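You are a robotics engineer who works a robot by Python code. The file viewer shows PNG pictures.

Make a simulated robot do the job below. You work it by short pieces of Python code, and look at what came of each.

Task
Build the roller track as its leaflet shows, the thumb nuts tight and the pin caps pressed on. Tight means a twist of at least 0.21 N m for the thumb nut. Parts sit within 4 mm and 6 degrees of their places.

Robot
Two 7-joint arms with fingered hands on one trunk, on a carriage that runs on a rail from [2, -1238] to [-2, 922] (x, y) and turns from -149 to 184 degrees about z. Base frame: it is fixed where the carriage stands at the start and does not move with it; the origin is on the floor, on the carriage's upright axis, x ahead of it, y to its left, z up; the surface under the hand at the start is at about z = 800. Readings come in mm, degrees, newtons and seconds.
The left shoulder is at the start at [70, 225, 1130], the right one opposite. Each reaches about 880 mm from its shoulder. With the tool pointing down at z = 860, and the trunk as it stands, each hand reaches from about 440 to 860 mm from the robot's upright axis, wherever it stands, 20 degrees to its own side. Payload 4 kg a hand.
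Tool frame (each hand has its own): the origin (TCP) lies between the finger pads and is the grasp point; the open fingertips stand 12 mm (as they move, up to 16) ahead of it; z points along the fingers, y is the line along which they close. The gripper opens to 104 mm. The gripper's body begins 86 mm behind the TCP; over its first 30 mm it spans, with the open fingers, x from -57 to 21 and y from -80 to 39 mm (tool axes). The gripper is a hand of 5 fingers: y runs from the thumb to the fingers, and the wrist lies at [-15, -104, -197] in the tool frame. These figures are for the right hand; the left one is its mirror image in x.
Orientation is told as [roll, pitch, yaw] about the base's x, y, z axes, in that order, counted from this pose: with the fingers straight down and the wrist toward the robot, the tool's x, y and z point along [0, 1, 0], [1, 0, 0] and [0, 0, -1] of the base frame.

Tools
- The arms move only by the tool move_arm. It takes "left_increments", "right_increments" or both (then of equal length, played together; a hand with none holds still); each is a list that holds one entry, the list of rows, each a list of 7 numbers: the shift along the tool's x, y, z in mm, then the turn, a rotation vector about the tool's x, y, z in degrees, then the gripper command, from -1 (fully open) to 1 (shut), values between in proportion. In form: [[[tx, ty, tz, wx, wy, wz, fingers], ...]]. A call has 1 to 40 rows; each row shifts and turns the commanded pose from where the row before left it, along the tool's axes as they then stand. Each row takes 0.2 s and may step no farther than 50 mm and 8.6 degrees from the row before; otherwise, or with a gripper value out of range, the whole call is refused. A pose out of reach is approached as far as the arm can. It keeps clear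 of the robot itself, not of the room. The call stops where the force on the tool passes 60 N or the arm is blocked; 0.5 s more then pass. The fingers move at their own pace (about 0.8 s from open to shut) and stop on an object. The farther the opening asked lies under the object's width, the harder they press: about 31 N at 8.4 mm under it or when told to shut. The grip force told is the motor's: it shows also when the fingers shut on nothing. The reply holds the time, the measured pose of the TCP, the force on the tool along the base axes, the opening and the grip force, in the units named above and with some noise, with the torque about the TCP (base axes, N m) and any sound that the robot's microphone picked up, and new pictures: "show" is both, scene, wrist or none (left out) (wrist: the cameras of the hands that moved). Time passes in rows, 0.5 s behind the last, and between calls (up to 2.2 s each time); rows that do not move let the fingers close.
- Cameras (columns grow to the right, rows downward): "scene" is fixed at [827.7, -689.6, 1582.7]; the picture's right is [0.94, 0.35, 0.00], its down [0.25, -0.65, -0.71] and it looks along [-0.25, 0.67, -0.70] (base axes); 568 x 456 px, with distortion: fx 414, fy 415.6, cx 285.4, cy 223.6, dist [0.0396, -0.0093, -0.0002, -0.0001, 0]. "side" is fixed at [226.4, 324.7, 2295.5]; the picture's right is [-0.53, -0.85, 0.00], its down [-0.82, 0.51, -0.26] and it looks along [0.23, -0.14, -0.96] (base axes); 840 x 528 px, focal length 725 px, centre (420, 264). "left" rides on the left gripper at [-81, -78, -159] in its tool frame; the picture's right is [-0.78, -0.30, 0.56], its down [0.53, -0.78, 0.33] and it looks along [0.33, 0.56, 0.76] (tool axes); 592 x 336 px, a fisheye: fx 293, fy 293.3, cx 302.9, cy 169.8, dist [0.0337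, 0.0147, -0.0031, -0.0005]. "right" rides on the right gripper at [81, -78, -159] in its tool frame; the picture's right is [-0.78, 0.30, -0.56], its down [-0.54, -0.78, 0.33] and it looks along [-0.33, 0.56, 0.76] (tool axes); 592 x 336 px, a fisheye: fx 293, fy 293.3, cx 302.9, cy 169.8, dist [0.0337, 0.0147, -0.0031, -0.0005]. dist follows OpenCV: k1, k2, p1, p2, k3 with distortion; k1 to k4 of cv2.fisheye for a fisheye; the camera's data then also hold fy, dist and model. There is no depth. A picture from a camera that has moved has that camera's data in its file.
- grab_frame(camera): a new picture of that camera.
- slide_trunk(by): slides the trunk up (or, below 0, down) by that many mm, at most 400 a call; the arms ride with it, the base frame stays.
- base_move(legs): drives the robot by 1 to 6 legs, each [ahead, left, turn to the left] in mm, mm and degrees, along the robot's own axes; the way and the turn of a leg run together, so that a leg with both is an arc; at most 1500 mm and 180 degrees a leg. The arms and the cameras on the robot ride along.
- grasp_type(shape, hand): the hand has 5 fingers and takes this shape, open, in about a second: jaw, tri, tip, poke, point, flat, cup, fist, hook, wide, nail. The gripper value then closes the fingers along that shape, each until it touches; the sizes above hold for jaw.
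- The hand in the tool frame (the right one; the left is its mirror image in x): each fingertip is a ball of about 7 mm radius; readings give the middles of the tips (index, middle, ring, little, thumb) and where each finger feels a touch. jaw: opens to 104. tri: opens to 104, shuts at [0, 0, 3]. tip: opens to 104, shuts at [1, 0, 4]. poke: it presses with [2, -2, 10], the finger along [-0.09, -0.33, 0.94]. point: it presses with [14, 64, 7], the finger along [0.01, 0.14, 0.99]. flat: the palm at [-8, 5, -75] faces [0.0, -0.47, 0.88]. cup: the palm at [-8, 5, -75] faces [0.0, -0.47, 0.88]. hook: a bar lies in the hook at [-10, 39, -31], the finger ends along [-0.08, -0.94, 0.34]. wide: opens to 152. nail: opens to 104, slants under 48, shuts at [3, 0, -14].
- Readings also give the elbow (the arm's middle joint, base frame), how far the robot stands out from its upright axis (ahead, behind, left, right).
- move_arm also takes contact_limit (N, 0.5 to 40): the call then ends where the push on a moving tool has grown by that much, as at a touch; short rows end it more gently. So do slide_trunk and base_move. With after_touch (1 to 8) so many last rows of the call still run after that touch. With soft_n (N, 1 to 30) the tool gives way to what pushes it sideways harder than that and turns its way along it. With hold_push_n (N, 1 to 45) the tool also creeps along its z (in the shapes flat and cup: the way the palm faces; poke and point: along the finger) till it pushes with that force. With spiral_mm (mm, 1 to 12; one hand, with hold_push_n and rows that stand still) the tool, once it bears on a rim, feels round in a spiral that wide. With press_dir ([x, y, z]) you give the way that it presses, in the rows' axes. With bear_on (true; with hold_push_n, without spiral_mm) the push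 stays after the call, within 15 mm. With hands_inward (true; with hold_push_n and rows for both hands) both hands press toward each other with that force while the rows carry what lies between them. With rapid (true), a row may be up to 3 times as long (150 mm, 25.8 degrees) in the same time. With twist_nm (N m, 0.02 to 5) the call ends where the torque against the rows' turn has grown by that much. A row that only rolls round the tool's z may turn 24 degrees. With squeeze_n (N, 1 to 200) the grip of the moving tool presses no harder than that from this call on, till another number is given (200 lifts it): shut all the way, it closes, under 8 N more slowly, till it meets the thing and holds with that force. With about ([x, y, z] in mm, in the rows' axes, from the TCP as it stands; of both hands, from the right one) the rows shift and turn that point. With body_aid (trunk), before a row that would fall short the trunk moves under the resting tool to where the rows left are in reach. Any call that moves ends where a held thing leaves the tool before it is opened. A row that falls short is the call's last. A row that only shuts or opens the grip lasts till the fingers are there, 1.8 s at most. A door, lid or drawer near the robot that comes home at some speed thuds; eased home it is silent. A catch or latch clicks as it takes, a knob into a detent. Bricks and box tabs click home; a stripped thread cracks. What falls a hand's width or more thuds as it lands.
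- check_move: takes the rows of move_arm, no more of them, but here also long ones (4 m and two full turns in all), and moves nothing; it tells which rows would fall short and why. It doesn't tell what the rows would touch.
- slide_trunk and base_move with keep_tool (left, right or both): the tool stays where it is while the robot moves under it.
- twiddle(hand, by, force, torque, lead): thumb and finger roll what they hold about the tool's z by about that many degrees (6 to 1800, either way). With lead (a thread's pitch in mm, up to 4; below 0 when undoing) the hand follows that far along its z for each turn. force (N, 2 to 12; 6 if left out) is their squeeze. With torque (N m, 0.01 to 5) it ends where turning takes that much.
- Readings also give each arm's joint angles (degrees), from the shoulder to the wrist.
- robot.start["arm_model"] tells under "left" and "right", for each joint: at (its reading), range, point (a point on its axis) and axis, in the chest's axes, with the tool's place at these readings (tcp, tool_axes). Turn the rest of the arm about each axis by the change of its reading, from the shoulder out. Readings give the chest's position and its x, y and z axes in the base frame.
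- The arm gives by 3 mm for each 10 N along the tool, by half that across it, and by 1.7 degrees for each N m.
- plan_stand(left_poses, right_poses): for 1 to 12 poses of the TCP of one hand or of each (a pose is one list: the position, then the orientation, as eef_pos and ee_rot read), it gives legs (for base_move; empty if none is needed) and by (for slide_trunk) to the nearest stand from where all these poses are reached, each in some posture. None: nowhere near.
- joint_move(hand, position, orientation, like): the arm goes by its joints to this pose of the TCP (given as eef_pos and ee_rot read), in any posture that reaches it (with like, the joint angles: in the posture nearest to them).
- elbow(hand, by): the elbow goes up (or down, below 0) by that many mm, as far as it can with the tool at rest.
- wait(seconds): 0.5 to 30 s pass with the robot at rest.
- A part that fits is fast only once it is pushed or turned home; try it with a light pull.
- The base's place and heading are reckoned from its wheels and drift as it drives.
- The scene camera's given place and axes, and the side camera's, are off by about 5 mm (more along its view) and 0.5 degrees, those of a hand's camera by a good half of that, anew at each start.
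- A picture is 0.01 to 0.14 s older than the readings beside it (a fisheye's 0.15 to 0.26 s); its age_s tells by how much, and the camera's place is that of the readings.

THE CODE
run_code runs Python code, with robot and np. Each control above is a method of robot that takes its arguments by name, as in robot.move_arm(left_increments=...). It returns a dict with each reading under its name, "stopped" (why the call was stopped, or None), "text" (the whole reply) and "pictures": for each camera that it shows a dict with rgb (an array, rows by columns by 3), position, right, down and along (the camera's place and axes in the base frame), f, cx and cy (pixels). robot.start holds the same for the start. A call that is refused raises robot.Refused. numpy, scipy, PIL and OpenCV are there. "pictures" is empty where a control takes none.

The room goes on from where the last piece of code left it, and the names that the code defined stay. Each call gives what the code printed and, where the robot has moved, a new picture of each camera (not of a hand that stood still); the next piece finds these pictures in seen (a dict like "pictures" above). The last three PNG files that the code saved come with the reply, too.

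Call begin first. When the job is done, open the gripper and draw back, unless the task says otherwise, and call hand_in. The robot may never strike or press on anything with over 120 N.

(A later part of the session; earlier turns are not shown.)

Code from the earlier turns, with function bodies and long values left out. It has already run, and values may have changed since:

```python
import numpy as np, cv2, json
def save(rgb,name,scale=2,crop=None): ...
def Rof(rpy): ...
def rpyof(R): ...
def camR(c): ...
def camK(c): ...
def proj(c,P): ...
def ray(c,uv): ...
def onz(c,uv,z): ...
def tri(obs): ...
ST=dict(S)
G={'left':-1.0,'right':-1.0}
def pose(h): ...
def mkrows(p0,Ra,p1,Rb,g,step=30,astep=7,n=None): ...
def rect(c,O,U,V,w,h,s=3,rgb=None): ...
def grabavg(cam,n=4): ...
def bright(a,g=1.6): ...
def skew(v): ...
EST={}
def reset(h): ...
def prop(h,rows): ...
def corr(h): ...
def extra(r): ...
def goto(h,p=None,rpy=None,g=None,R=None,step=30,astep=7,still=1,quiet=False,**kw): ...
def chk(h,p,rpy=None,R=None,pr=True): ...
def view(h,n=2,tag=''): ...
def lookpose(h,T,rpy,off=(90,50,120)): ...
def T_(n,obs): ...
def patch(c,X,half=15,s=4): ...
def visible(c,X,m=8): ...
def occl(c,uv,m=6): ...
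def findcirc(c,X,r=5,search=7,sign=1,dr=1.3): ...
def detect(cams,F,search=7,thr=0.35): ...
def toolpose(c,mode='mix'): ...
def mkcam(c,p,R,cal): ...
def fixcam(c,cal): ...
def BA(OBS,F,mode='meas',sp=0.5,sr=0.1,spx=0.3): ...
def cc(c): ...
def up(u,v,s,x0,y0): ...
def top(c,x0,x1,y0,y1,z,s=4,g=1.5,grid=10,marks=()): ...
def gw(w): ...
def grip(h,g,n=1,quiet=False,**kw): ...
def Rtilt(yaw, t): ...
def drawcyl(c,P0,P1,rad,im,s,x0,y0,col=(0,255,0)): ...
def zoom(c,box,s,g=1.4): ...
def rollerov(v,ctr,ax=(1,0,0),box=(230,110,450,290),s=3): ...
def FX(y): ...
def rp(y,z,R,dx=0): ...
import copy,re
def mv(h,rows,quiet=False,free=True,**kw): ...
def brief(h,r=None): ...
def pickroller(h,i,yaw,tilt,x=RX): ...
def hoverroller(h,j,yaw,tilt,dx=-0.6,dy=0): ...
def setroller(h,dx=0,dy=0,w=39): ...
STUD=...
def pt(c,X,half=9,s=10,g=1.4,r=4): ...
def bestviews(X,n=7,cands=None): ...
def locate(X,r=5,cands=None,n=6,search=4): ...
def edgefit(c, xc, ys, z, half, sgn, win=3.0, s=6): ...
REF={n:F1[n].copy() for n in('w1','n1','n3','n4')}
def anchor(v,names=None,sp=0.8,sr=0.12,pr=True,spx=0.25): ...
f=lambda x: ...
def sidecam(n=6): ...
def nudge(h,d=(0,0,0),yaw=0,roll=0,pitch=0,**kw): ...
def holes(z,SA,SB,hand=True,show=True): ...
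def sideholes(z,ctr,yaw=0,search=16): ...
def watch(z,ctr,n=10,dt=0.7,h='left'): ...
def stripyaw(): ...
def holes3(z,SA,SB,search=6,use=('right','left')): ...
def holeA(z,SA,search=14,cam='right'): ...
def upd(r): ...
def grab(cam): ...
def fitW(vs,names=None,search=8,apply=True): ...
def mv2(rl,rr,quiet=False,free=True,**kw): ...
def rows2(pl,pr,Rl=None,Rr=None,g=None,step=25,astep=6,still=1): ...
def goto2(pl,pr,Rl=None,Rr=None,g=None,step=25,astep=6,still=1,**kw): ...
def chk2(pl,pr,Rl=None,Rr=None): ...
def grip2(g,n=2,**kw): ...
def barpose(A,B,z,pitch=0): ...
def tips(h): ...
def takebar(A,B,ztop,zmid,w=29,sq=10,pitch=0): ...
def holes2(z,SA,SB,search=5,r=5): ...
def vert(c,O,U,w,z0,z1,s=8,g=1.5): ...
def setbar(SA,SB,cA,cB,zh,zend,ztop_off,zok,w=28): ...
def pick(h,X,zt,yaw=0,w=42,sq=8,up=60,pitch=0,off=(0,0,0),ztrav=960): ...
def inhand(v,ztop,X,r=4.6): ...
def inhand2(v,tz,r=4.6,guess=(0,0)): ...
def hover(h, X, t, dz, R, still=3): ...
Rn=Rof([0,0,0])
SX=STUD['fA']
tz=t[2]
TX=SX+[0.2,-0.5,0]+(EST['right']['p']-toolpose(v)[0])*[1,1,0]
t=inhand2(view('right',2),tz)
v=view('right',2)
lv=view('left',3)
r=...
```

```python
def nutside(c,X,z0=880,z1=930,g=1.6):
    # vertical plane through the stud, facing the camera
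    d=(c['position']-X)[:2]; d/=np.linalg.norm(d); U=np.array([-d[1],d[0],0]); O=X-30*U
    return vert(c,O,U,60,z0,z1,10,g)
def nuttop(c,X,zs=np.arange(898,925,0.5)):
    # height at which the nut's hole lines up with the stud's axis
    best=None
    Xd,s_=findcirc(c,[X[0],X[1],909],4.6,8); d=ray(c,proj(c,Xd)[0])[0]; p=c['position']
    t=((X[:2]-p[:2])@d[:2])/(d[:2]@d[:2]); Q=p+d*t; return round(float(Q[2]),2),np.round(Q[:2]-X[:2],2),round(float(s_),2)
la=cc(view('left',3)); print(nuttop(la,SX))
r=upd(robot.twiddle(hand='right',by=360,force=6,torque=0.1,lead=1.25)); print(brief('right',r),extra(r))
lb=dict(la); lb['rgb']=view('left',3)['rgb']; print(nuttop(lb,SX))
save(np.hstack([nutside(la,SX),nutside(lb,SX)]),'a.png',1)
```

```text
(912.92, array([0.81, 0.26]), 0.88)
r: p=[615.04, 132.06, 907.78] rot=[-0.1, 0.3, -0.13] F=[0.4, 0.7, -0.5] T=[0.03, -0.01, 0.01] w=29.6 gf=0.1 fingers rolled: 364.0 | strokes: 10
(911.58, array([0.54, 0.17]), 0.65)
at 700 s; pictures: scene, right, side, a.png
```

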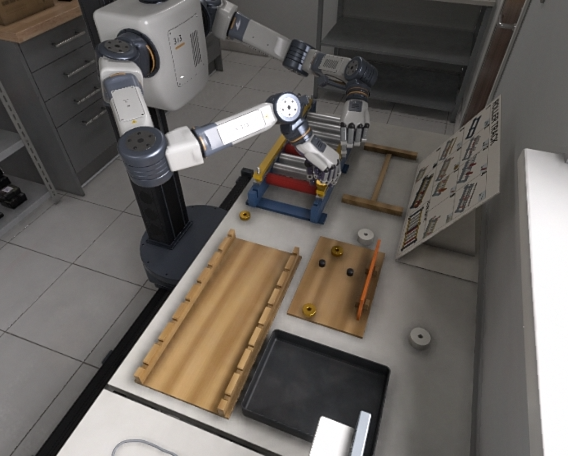

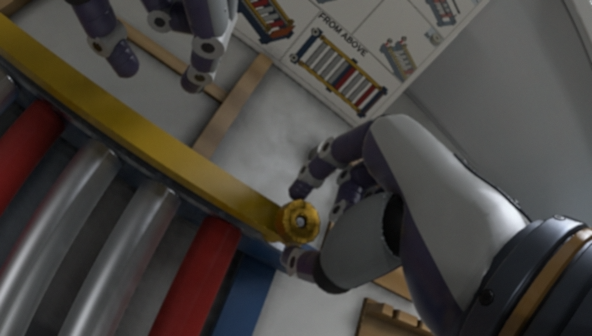

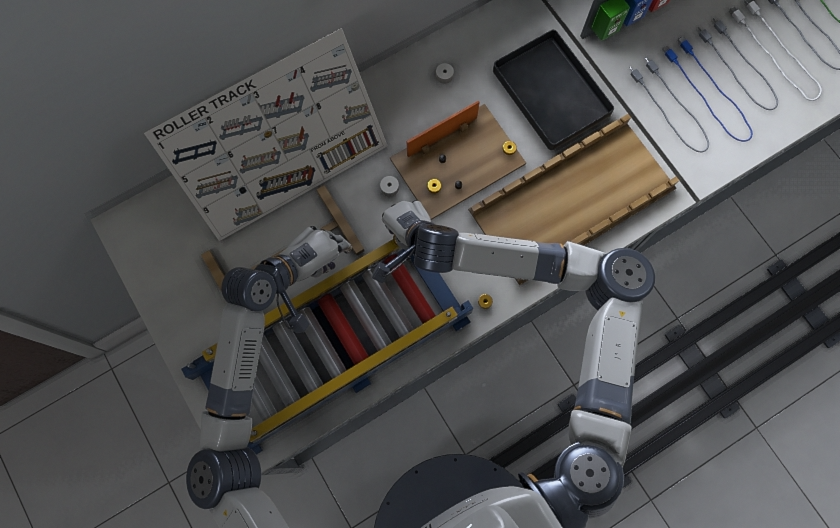

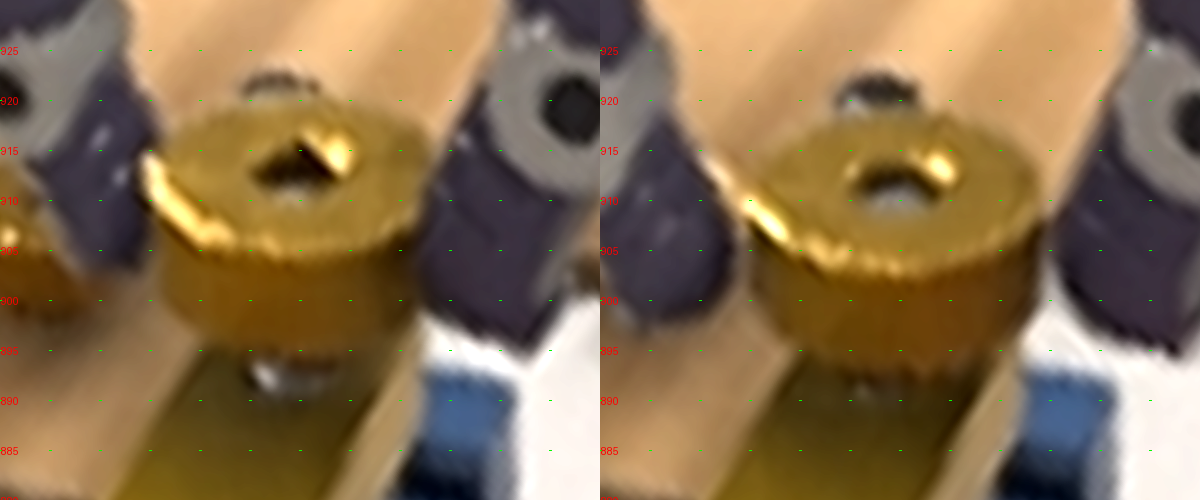

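```python
for k in range(3):
    r=upd(robot.twiddle(hand='right',by=1080,force=6,torque=0.1,lead=1.35)); print(brief('right',r),extra(r))
    lb['rgb']=view('left',3)['rgb']; print(nuttop(lb,SX))
    if 'strokes: 30' not in r['text'] and float(re.search(r'fingers rolled: (\S+)',r['text']).group(1))<1040: break
save(np.hstack([nutside(la,SX),nutside(lb,SX)]),'a.png',1)
```

```text
r: p=[615.14, 132.46, 903.58] rot=[-0.1, 0.3, -0.13] F=[-0.4, 0.4, 0.1] T=[0.02, -0.01, 0.01] w=33.9 gf=0.1 fingers rolled: 1072.0 | strokes: 30
(907.17, array([0.51, 0.17]), 0.41)
r: p=[617.54, 132.06, 902.28] rot=[0.5, 0.1, -31.03] F=[0.4, -0.0, 0.3] T=[-0.02, 0.02, 0.04] w=39.7 gf=0.1 STOP=the twist at the wrist rose to the torque asked for fingers rolled: 123.0 | strokes: 5 | stopped: the twist at the wrist rose to the torque asked for
(911.18, array([-8.72, -2.48]), 0.4)
at 787 s; pictures: scene, right, side, a.png
```

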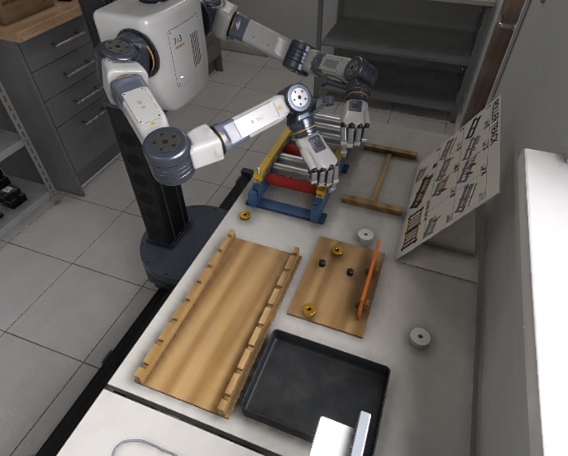

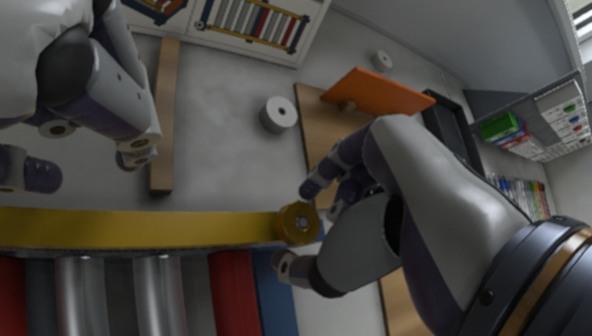

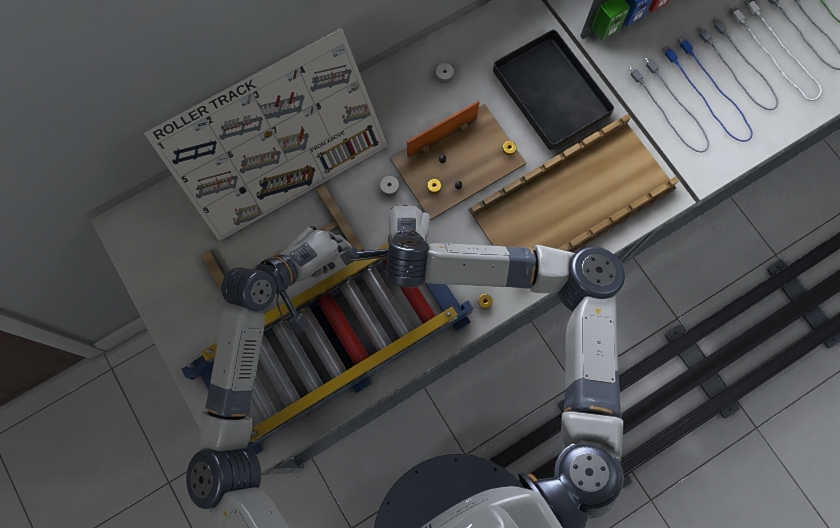

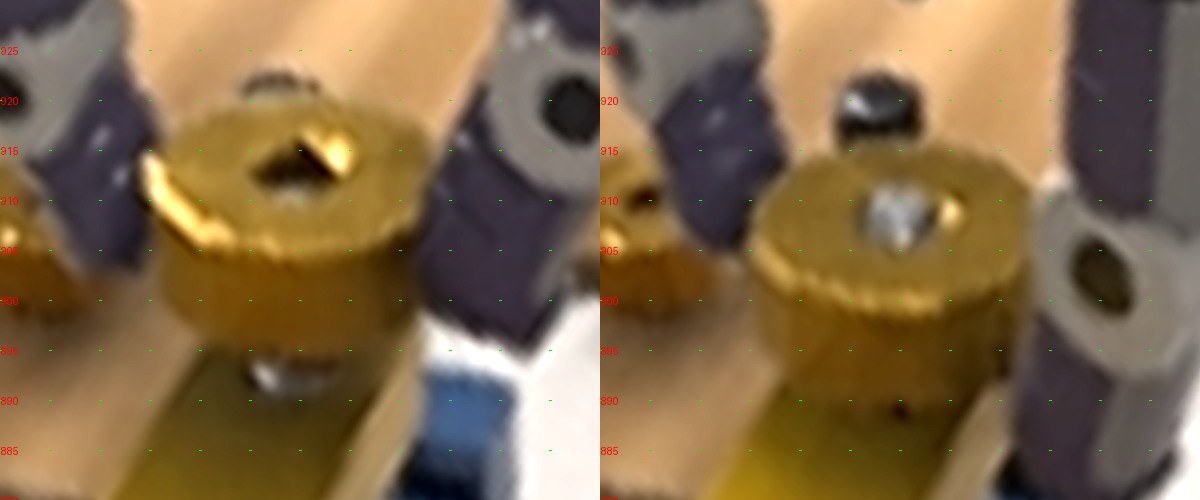

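```python
def torque(h,n=4):
    T=[]
    for k in range(n): r=upd(robot.wait(seconds=0.5)); T.append(r[h+'_ft_torque'])
    return np.mean(T,0)
def tighten(h,X,yaw0,target=0.29,sq=25,maxdeg=70,ztcp=905):
    goto(h,EST[h]['p']+[0,0,30],g=gw(44),step=8,quiet=True)
    if ST[h+'_shape']!='tri': upd(robot.grasp_type(shape='tri',hand=h))
    R=Rof([0,0,yaw0]); p=np.array([X[0],X[1],ztcp])
    goto(h,p+[0,0,28],R=R,g=gw(40),still=2,quiet=True); 
    r=goto(h,p,step=5,still=2,contact_limit=4,quiet=True)
    if r['stopped']: return None
    T0=torque(h)[2]
    grip(h,1,3,squeeze_n=sq); a=0; log=[]
    while a<maxdeg:
        r=mv(h,[[0,0,0,0,0,2.5,1]]+[[0,0,0,0,0,0,1]],quiet=True,free=False); a+=2.5
        T=(r[h+'_ft_torque'][2]+torque(h,2)[2]*2)/3-T0; log.append((a,round(float(T),3)))
        if r['stopped'] or extra(r).count('crack'): print(r['text']); break
        if T>target: break
    print(log); print(brief(h),extra(r)); Tf=torque(h,6)[2]-T0; print('held torque',round(Tf,3))
    return Tf
reset('right'); G['right']=gw(40)
goto('left',[640,330,960],[0,-20,-80],quiet=True)
Tf=tighten('right',SX,15)
```

```text
r: p=[615.44, 132.26, 907.08] rot=[0.1, -0.1, 14.97] F=[0.2, -0.5, 0.1] T=[0.01, -0.03, 0.02] w=19.5 gf=22.9 right_touch: [[8.0, 12.0, 3.6], [-7.0, 11.9, 3.0], -, -, [0.7, -15.0, 1.1]]
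[(2.5, 0.053), (5.0, 0.15), (7.5, 0.21), (10.0, 0.293)]
r: p=[614.74, 132.26, 907.18] rot=[-0.0, -0.5, 5.27] F=[0.6, -3.5, 0.4] T=[0.0, -0.03, 0.28] w=18.1 gf=25.1 right_touch: [[8.1, 11.5, 3.6], [-6.4, 11.4, 4.4], -, -, [-0.6, -15.6, 2.4]]
held torque 0.268
at 807 s; pictures: scene, right, left, side
```

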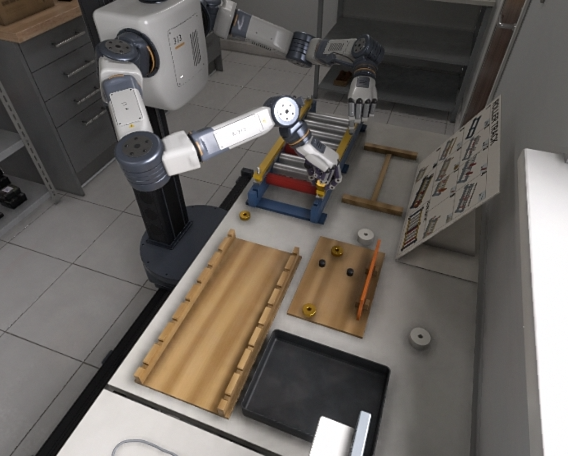

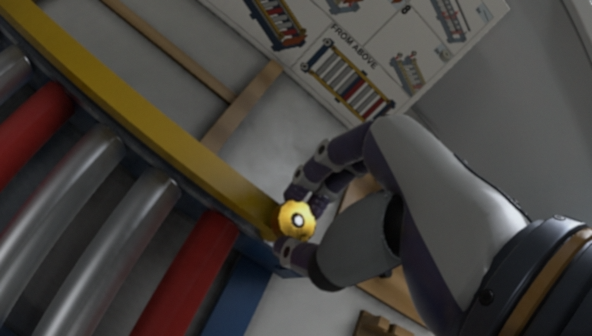

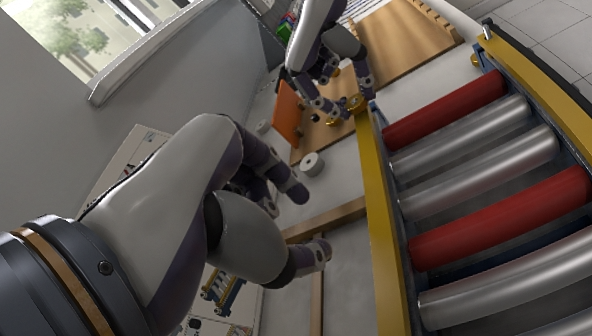

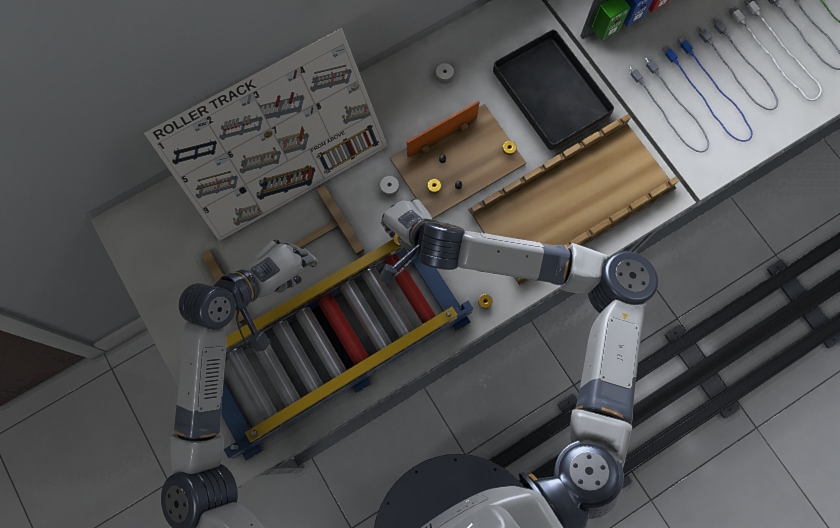

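```python
def release(h,w=42,up=45):
    grip(h,gw(w),2,quiet=True); goto(h,EST[h]['p']+[0,0,20],step=6,quiet=True,still=0); goto(h,EST[h]['p']+[0,0,up],still=2,quiet=True)
release('right')
goto('right',[520,20,980],[0,0,0],quiet=True)
if chk('left',[660,230,965],[0,-48,-85]):
    goto('left',[660,230,965],[0,-48,-85],still=3); lc=cc(view('left',3)); print(lc['position'])
    save(np.hstack([nutside(lc,SX,860,925,1.8)]),'a.png',1.5)
```

```text
l: p=[659.59, 231.44, 965.88] rot=[-0.3, -48.4, -84.33] F=[0.1, 0.3, 0.1] T=[0.01, 0.01, 0.0] w=25.6 gf=0.1 
[ 562.7   395.54 1013.36]
at 815 s; pictures: scene, right, left, side, a.png
```

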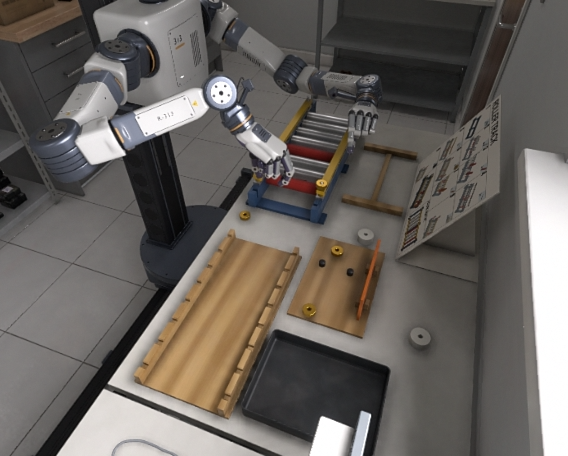

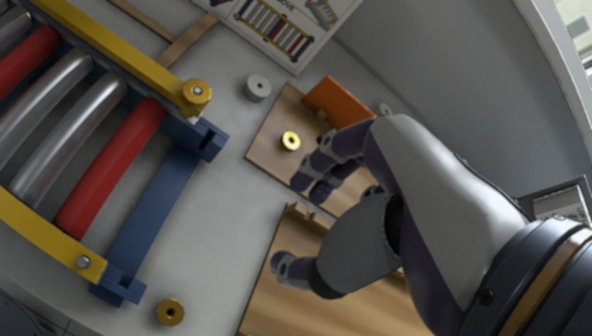

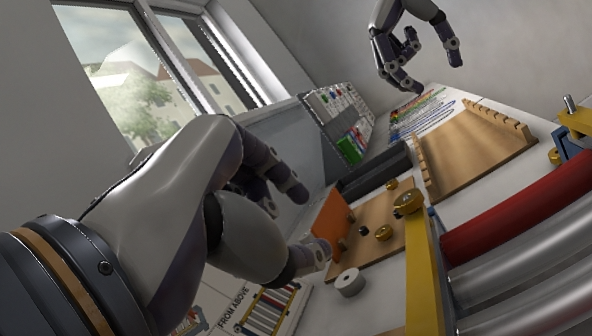

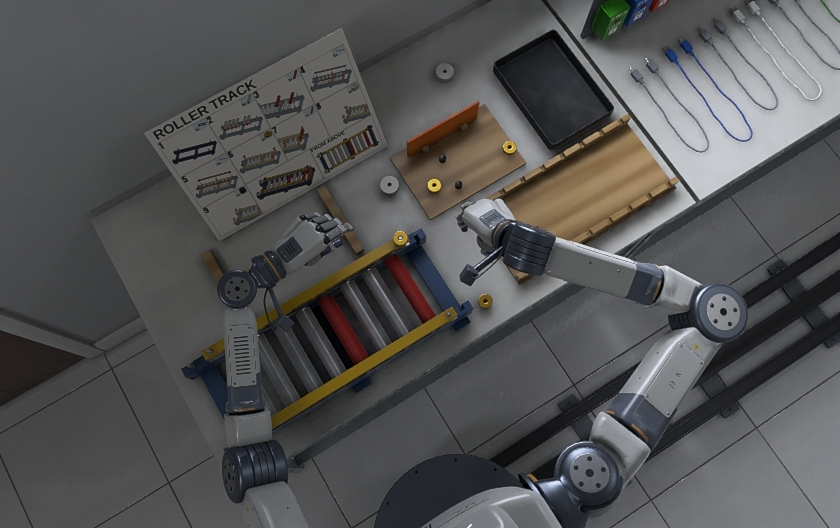

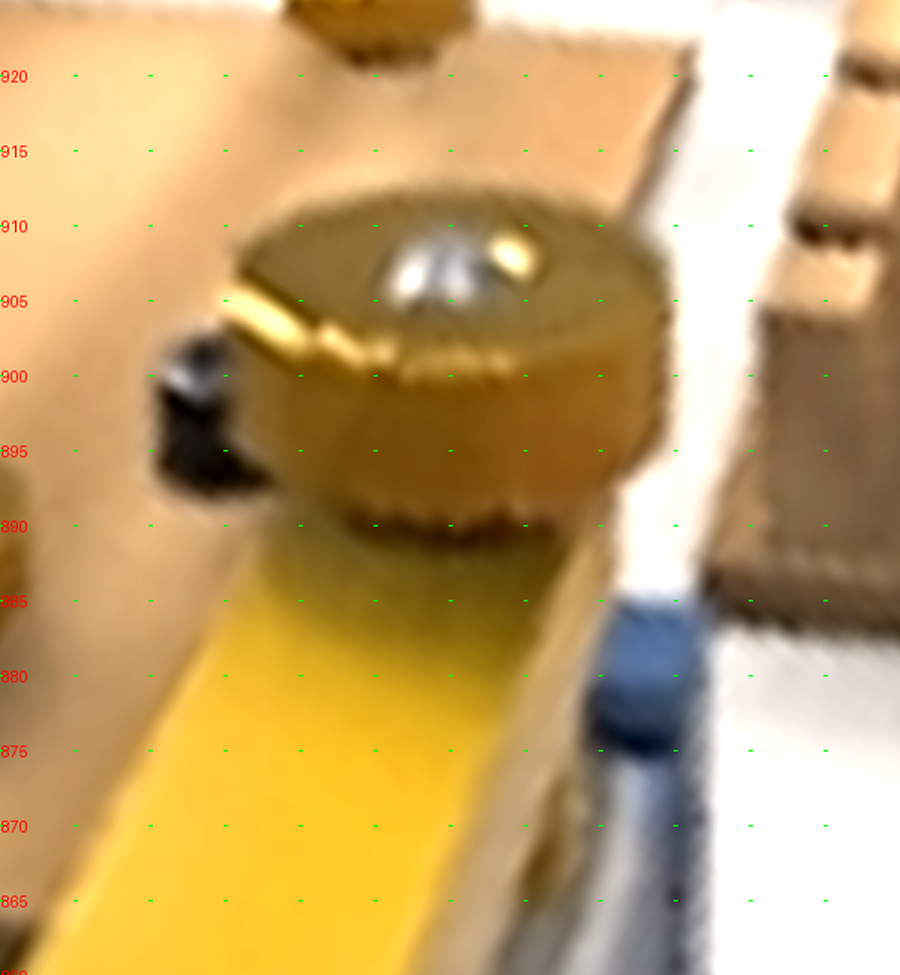

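```python
def seat(h,zmin,fz=2.0,dz=0.8,n=30):
    for k in range(n):
        F=np.array(ST.get(h+'_mean force',[0,0,0])) if k else np.zeros(3)
        r=nudge(h,[*np.clip(0.2*F[:2],-.6,.6),-dz],quiet=True)
        if r[h+'_mean force'][2]>fz or EST[h]['p'][2]<zmin: break
    print('seat',brief(h)); return r
def onstud(h,X,tz,Rn,thick=15,r_=4.6,show=True,endtop=None,dxy=(0,0)):
    t=inhand2(view(h,2),tz,r_); hover(h,X,t,70,Rn)
    v=view(h,3); c=cc(v); im=pt(c,X,15,12,1.6)
    TX=np.array(X,float)+[*dxy,0]+(EST[h]['p']-toolpose(v)[0])*[1,1,0]
    save(im,'a.png',1); return TX
def lower(h,TX,tz,Rn,thick=15,depth=9,r_=4.6):
    t=inhand2(view(h,2),tz,r_); hover(h,TX,t,thick+4,Rn,still=2)
    t=inhand2(view(h,2),tz,r_)
    goto(h,TX+[0,0,thick+2.5]-Rn@t,still=1,quiet=True,free=False)
    r=goto(h,TX+[0,0,thick-depth]-Rn@t,step=0.8,still=0,contact_limit=3.5,free=False)
    top_=r[h+'_eef_pos'][2]-tz; print('top',top_); return top_
def rundown(h,torq=0.1):
    tot=0
    for k in range(4):
        r=upd(robot.twiddle(hand=h,by=1080,force=6,torque=torq,lead=1.25)); print(brief(h,r),extra(r))
        a=float(re.search(r'fingers rolled: (\S+)',r['text']).group(1)); tot+=a
        if r['stopped'] or tot>2300: break
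    reset(h); G[h]=gw(ST[h+'_width']); return tot
goto('left',[600,560,1000],[0,0,0],quiet=True)
upd(robot.grasp_type(shape='tip',hand='right')); G['right']=-1
n4=REF.pop('n4'); n4[2]=815.4
v1=pick('right',n4,812.5,up=150)
if v1:
    t=inhand(v1,815.4,n4); tz=t[2]; SX=STUD['nA']; TX=onstud('right',SX,tz,Rn)
```

```text
r: p=[432.59, 39.46, 811.28] rot=[0.1, 0.1, 0.07] F=[0.5, 0.1, -0.4] T=[0.0, -0.04, 0.0] w=41.5 gf=0.0 right_touch: [[3.1, 30.1, 11.9], -, -, -, -]
r: p=[432.39, 39.26, 811.48] rot=[0.1, 0.1, -0.03] F=[0.2, -0.3, 0.6] T=[0.04, -0.02, 0.0] w=23.1 gf=7.8 right_touch: [[2.3, 15.1, 4.2], -, -, -, [-0.9, -14.0, 2.9]]
([0.5, 18.6, 4.6], [0.2, -19.2, 2.9])
r: p=[430.49, 40.36, 962.78] rot=[0.1, 0.1, -0.03] F=[-0.1, -0.0, -0.4] T=[0.02, 0.0, -0.04] w=22.8 gf=8.1 right_touch: [[0.3, 14.9, 4.4], -, -, -, [-0.6, -14.5, 2.3]]
in hand [-0.12  0.71 -3.53] 0.75
in hand [ 0.44  0.81 -3.53] 1.04
r: p=[433.64, 131.36, 976.88] rot=[0.1, 0.1, -0.03] F=[-0.3, -0.1, -0.2] T=[-0.05, 0.0, 0.03] w=22.8 gf=7.9 right_touch: [[0.8, 14.2, 3.9], -, -, -, [-0.9, -14.6, 3.1]]
at 833 s; pictures: scene, right, left, side, a.png
```

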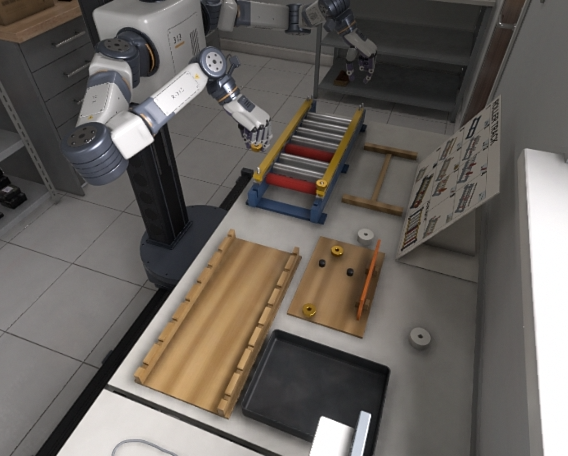

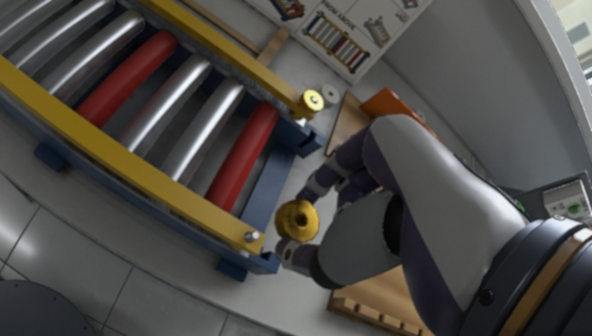

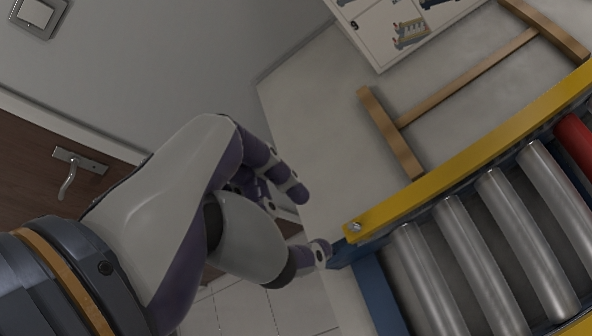

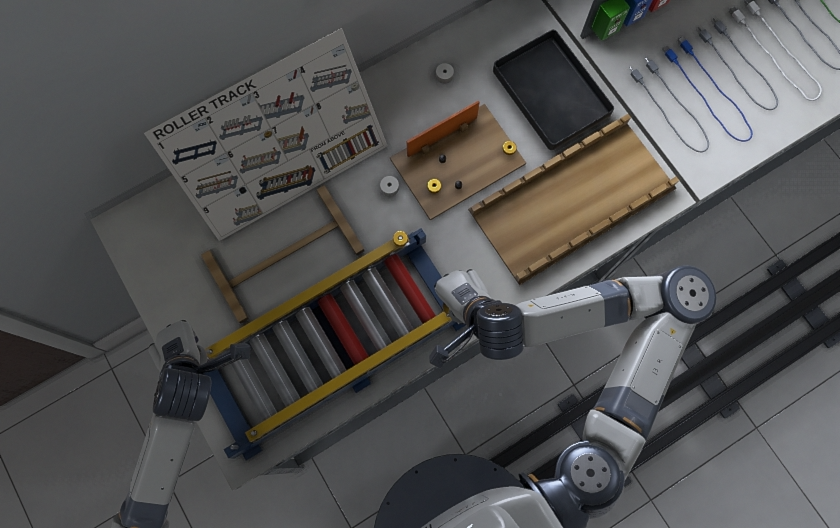

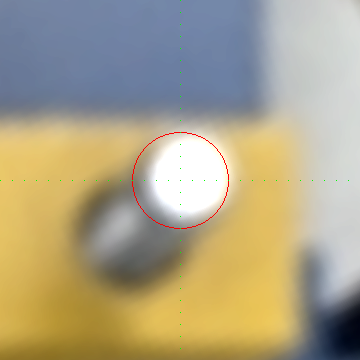

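```python
top_=lower('right',TX+[0.3,-0.1,0],tz,Rn)
if top_<917:
    seat('right',907.5+tz); print('seated top',ST['right_eef_pos'][2]-tz)
    if ST['right_eef_pos'][2]-tz<914:
        print(rundown('right')); Tf=tighten('right',SX,10)
```

```text
in hand [ 0.31  0.75 -3.53] 0.99
r: p=[434.64, 132.96, 925.38] rot=[0.1, 0.1, -0.03] F=[0.6, 0.2, -0.2] T=[0.0, 0.0, 0.01] w=22.8 gf=7.9 right_touch: [[0.5, 15.1, 4.3], -, -, -, [-0.2, -14.2, 3.1]]
in hand [ 0.13  0.62 -3.53] 0.94
r: p=[435.94, 131.96, 911.78] rot=[0.1, 0.1, -0.03] F=[0.2, -0.8, 0.3] T=[0.0, -0.02, -0.03] w=22.5 gf=7.7 right_touch: [[1.4, 15.0, 3.8], -, -, -, [-1.0, -15.0, 3.1]]
top 915.3070615048312
seat r: p=[434.64, 130.96, 908.38] rot=[0.1, 0.1, -0.03] F=[0.2, -0.4, 2.4] T=[0.02, -0.01, -0.03] w=22.5 gf=8.1
seated top 911.9070615048312
r: p=[435.44, 133.96, 903.58] rot=[0.1, 0.1, -0.03] F=[0.2, 0.1, -0.8] T=[-0.03, -0.04, 0.0] w=28.4 gf=0.1 fingers rolled: 1081.0 | strokes: 27
r: p=[435.24, 134.26, 903.58] rot=[0.6, -0.3, -30.83] F=[0.1, 0.2, 0.2] T=[-0.01, 0.0, -0.02] w=35.2 gf=0.1 STOP=the twist at the wrist rose to the torque asked for fingers rolled: 123.0 | strokes: 5 | stopped: the twist at the wrist rose to the torque asked for
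1204.0
r: p=[435.14, 132.46, 902.68] rot=[-0.2, 0.0, 9.77] F=[0.6, -0.5, 0.2] T=[0.0, -0.04, 0.03] w=20.0 gf=17.8 right_touch: [[8.1, 14.0, 3.4], [-6.2, 13.2, 4.5], -, -, [0.6, -13.2, 4.1]]
[(2.5, 0.152), (5.0, 0.225), (7.5, 0.022), (10.0, -0.125), (12.5, -0.162), (15.0, -0.168), (17.5, -0.078), (20.0, 0.035), (22.5, 0.145), (25.0, 0.248), (27.5, 0.275), (30.0, 0.262), (32.5, 0.272), (35.0, 0.292)]
r: p=[436.64, 136.96, 905.38] rot=[0.4, -0.1, -24.33] F=[3.5, 8.3, -0.0] T=[0.06, -0.02, 0.3] w=17.0 gf=24.8 right_touch: [[6.0, 10.9, 4.3], [-9.4, 13.6, 4.0], -, -, [-0.5, -13.7, 2.7]]
held torque 0.288
at 957 s; pictures: scene, right, side
```

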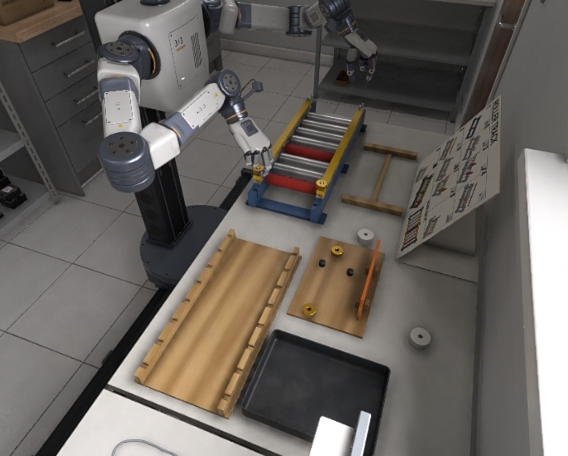

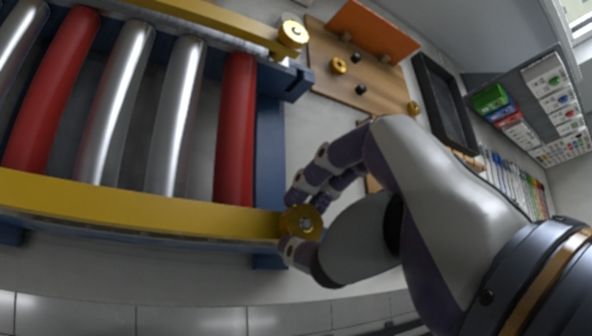

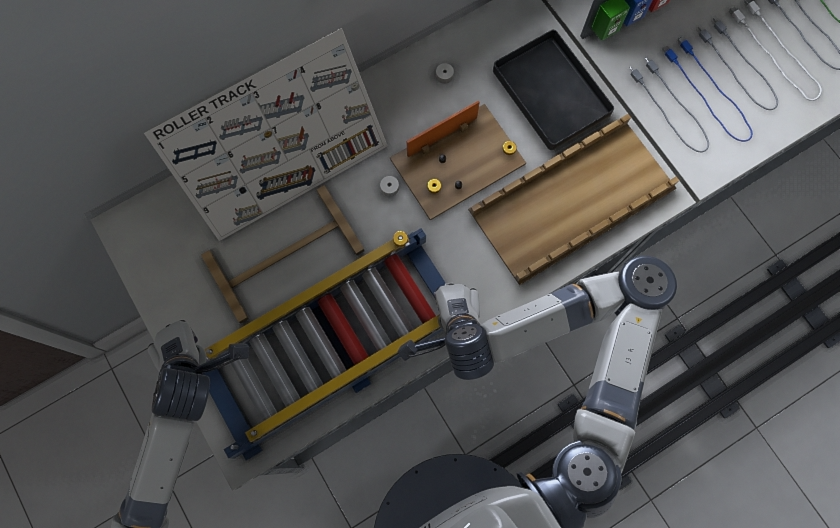

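```python
_upd0=upd
def upd(r):
    for l in r.get('text','').split('\n'):
        if any(w in l.lower() for w in('sound','heard','crack','click','thud','microphone')): print('   [sound]',l)
    return _upd0(r)
grip('right',gw(44),3); print(EST['right']['p'])
reset('right'); release('right',44)
goto('right',[470,40,990],[0,0,0],still=3,quiet=True); r1=anchor(view('right',3))
sdc=sidecam(5)
print([ (n,findcirc(sdc,[*STUD[n][:2],907.5],15,4,sign=-1)[0]-STUD[n]) for n in('fA','nA')])
save(np.hstack([pt(r1,[*STUD['nA'][:2],908],20,8,1.5),pt(r1,[*STUD['fA'][:2],908],20,8,1.5),pt(sdc,STUD['nB'],20,8,2.2),pt(sdc,STUD['fB'],20,8,2.2)]),'a.png',1)
```

```text
r: p=[436.64, 137.16, 903.28] rot=[-0.1, -0.1, -24.73] F=[-0.1, 0.1, -0.4] T=[0.0, 0.0, 0.01] w=44.9 gf=0.1 
[434.79 132.81 904.44]
  filter reset right [-4.1 -4.   1.1] [ 0.09 -0.04  0.  ]
anchor ['n1'] [-0.16  0.01 -0.16  0.01  0.04 -0.01] res px 0.02711280419178763
[('fA', array([ 0.19, -0.12, -1.5 ])), ('nA', array([ 0.94,  0.06, -1.5 ]))]
at 965 s; pictures: scene, right, side, a.png
```

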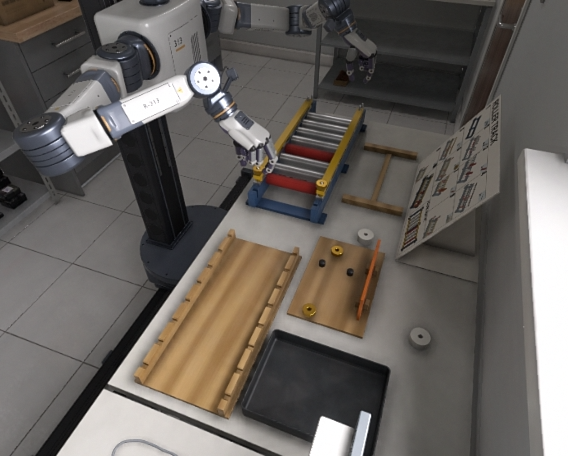

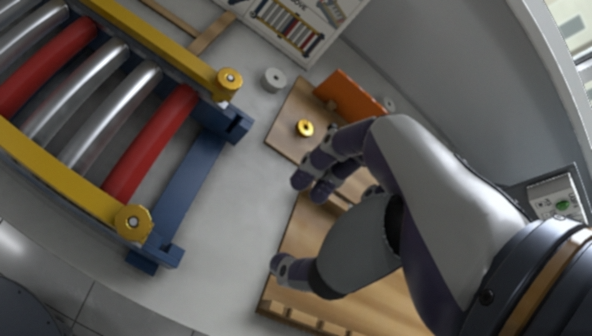

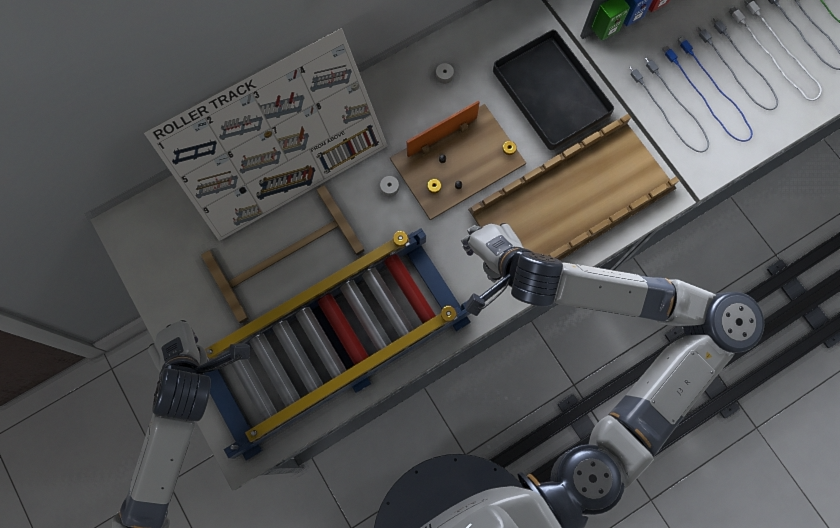

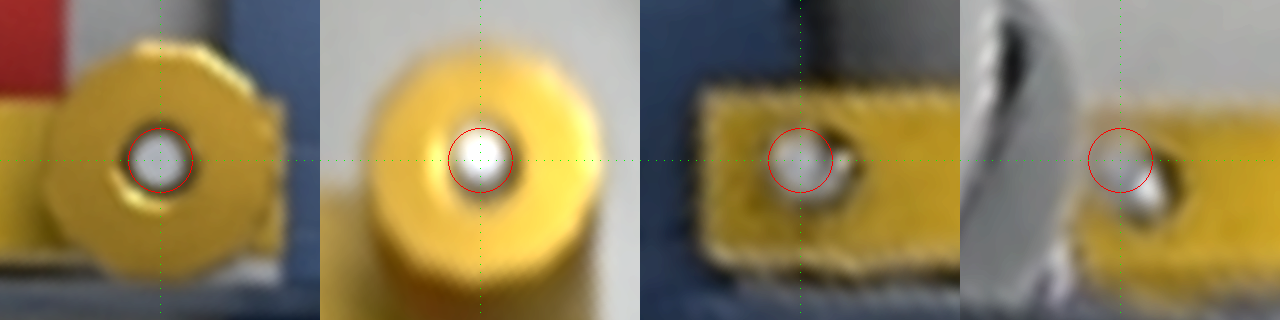

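```python
goto('right',[435,133,960],[0,0,35],g=gw(44),still=2,quiet=True); goto('right',[435,133,930],still=2,quiet=True)
EST['right']['p']=EST['right']['p']; goto('right',EST['right']['p']+[0,0,-5],quiet=True)
Tf=tighten('right',STUD['nA'],35,target=0.28)
release('right',44)
```

```text
r: p=[435.34, 132.46, 904.78] rot=[0.1, 0.1, 35.07] F=[0.3, 0.5, -0.0] T=[0.01, 0.02, 0.02] w=21.0 gf=20.5 right_touch: [[5.8, 11.4, 2.7], [-8.1, 11.2, 4.5], -, -, [-1.1, -15.4, 2.5]]
[(2.5, 0.05), (5.0, 0.04), (7.5, 0.097), (10.0, 0.25), (12.5, 0.303)]
r: p=[433.04, 134.06, 904.68] rot=[0.3, -0.1, 23.17] F=[-1.0, 4.4, -0.1] T=[-0.02, 0.01, 0.31] w=18.2 gf=25.0 right_touch: [[5.5, 11.2, 2.7], [-10.1, 12.5, 3.7], -, -, [-2.0, -13.7, 3.2]]
held torque 0.195
at 992 s; pictures: scene, right, side
```

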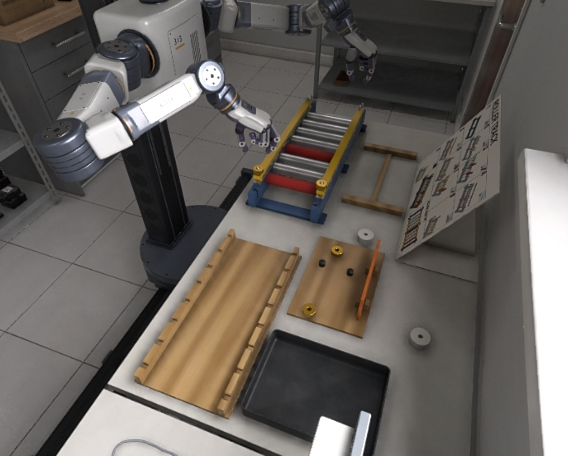

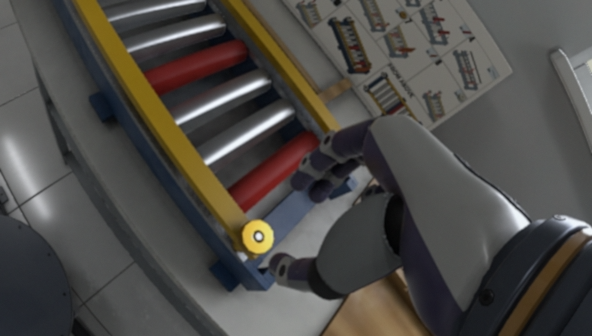

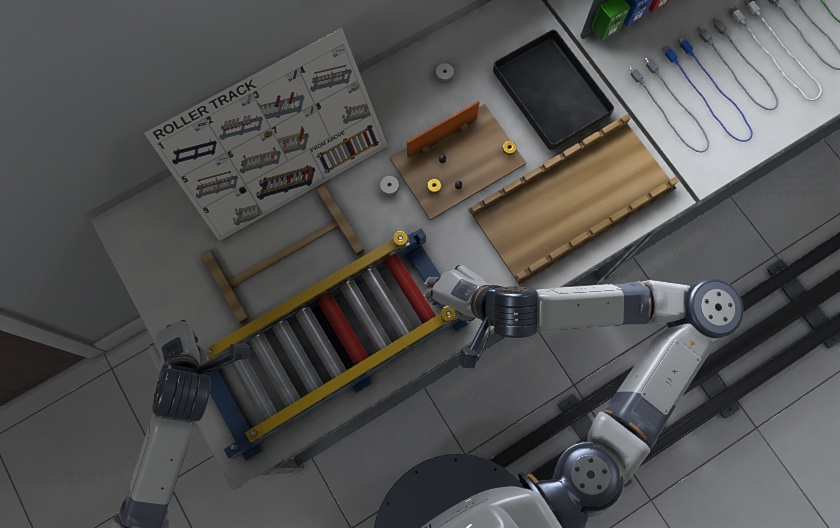

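```python
goto('right',[560,100,1030],[0,0,0],quiet=True); goto('left',[600,560,1020],[0,0,0],quiet=True)
r=upd(robot.base_move(legs=[[0,-428,0]])); print(r['stopped'],r['robot x, y, heading'],r['chest position'])
r=upd(robot.wait(seconds=1)); reset('left'); reset('right')
for n in('fA','nA'): REF['x'+n]=np.array([*STUD[n][:2],907.5])
REF={k:v for k,v in REF.items() if k[0]!='x'}
vs=[]
for p,o in(([660,120,960],[0,0,0]),([720,60,960],[0,0,0]),([700,-80,960],[0,0,0]),([740,-60,980],[0,0,-40])):
    goto('left',p,o,still=3,quiet=True); vs.append(view('left',3))
x=fitW(vs)
save(np.vstack([np.hstack([bright(v['rgb'],1.3) for v in vs[:2]]),np.hstack([bright(v['rgb'],1.3) for v in vs[2:]])]),'a.png',1.3)
```

```text
None [0.7, -82.3, 0.3] [0.6, -80.1, 1128.1]
6 obs; yaw,dx,dy,dz [ 0.07 -0.42 -0.65 -0.01] sd [0.21 1.37 0.71 0.75] max px 0.09831591411602858
[[-0.07  0.35 -0.07  0.07  0.02  0.03]
 [-0.19 -0.25 -0.03 -0.05  0.04 -0.01]
 [ 0.02  0.18  0.1   0.05 -0.01  0.01]
 [ 0.24 -0.27  0.   -0.06 -0.05 -0.02]]
at 1005 s; pictures: scene, right, left, side, a.png
```

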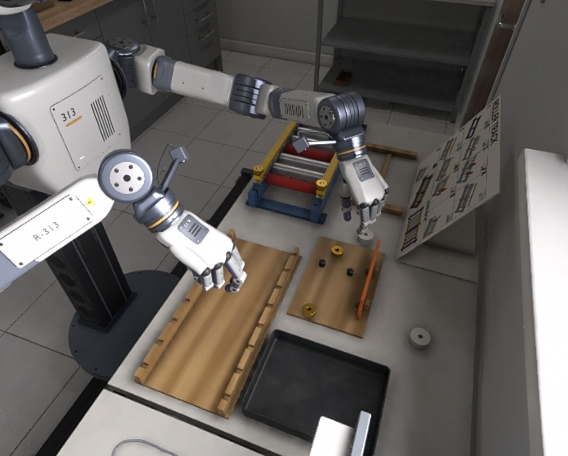

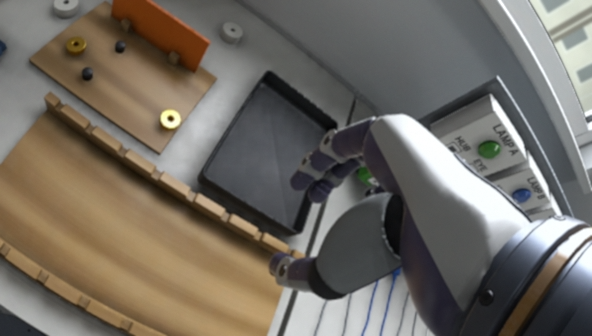

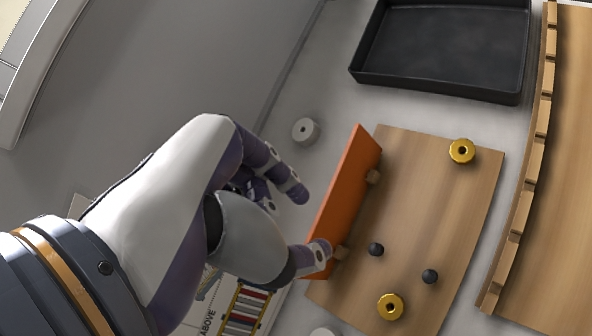

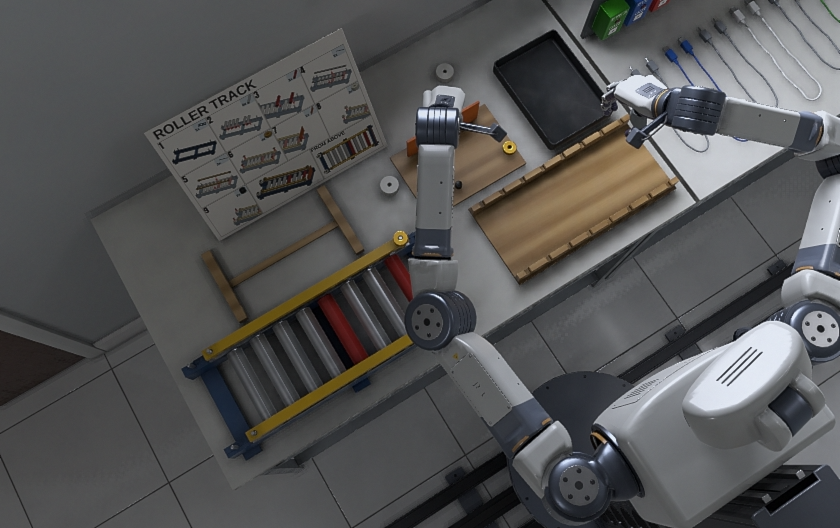

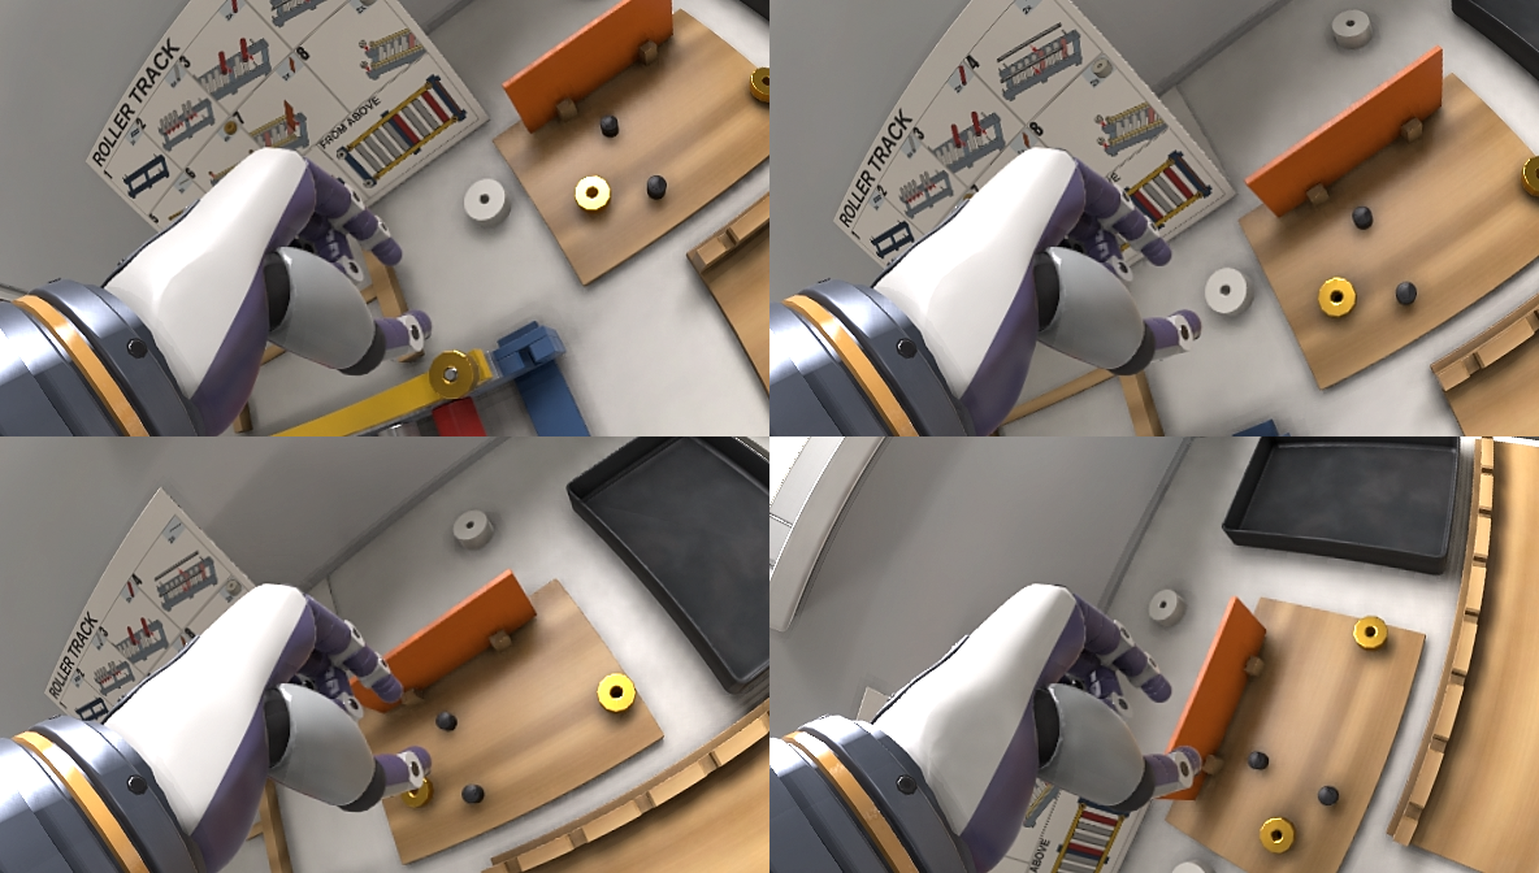

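```python
cs=[cc(v) for v in vs]
def multi(X,r,idx,cs,search=6,sign=1):
    obs=[]
    for i in idx:
        Xd,s_=findcirc(cs[i],X,r,search,sign); obs.append((cs[i],proj(cs[i],Xd)[0])); print('  ',Xd[:2],round(s_,2),end='')
    P_,e=tri(obs); print('\n',P_,e); return P_
n2=multi([693,-190.5,823],4.6,(2,3),cs)
w2=multi([928,-175,820.3],4.6,(1,2,3),cs,8)
save(np.vstack([np.hstack([top(c,660,770,-80,30,822,4,1.3,10) for c in (cs[1],cs[2],cs[3])]),np.hstack([top(c,750,830,-200,20,888,3,1.3,10) for c in (cs[1],cs[3])])]),'a.png',1)
```

```text
[ 691.25 -191.38] 1.54   [ 691.25 -189.94] 1.3
 [ 692.39 -191.89  817.83] [0.1, 0.1]
   [ 927.12 -169.62] 1.0   [ 925.12 -170.56] 0.92   [ 924.88 -169.12] 0.89
 [ 928.6  -170.53  817.31] [1.0, 0.3, 0.8]
at 1005 s; pictures: a.png
```

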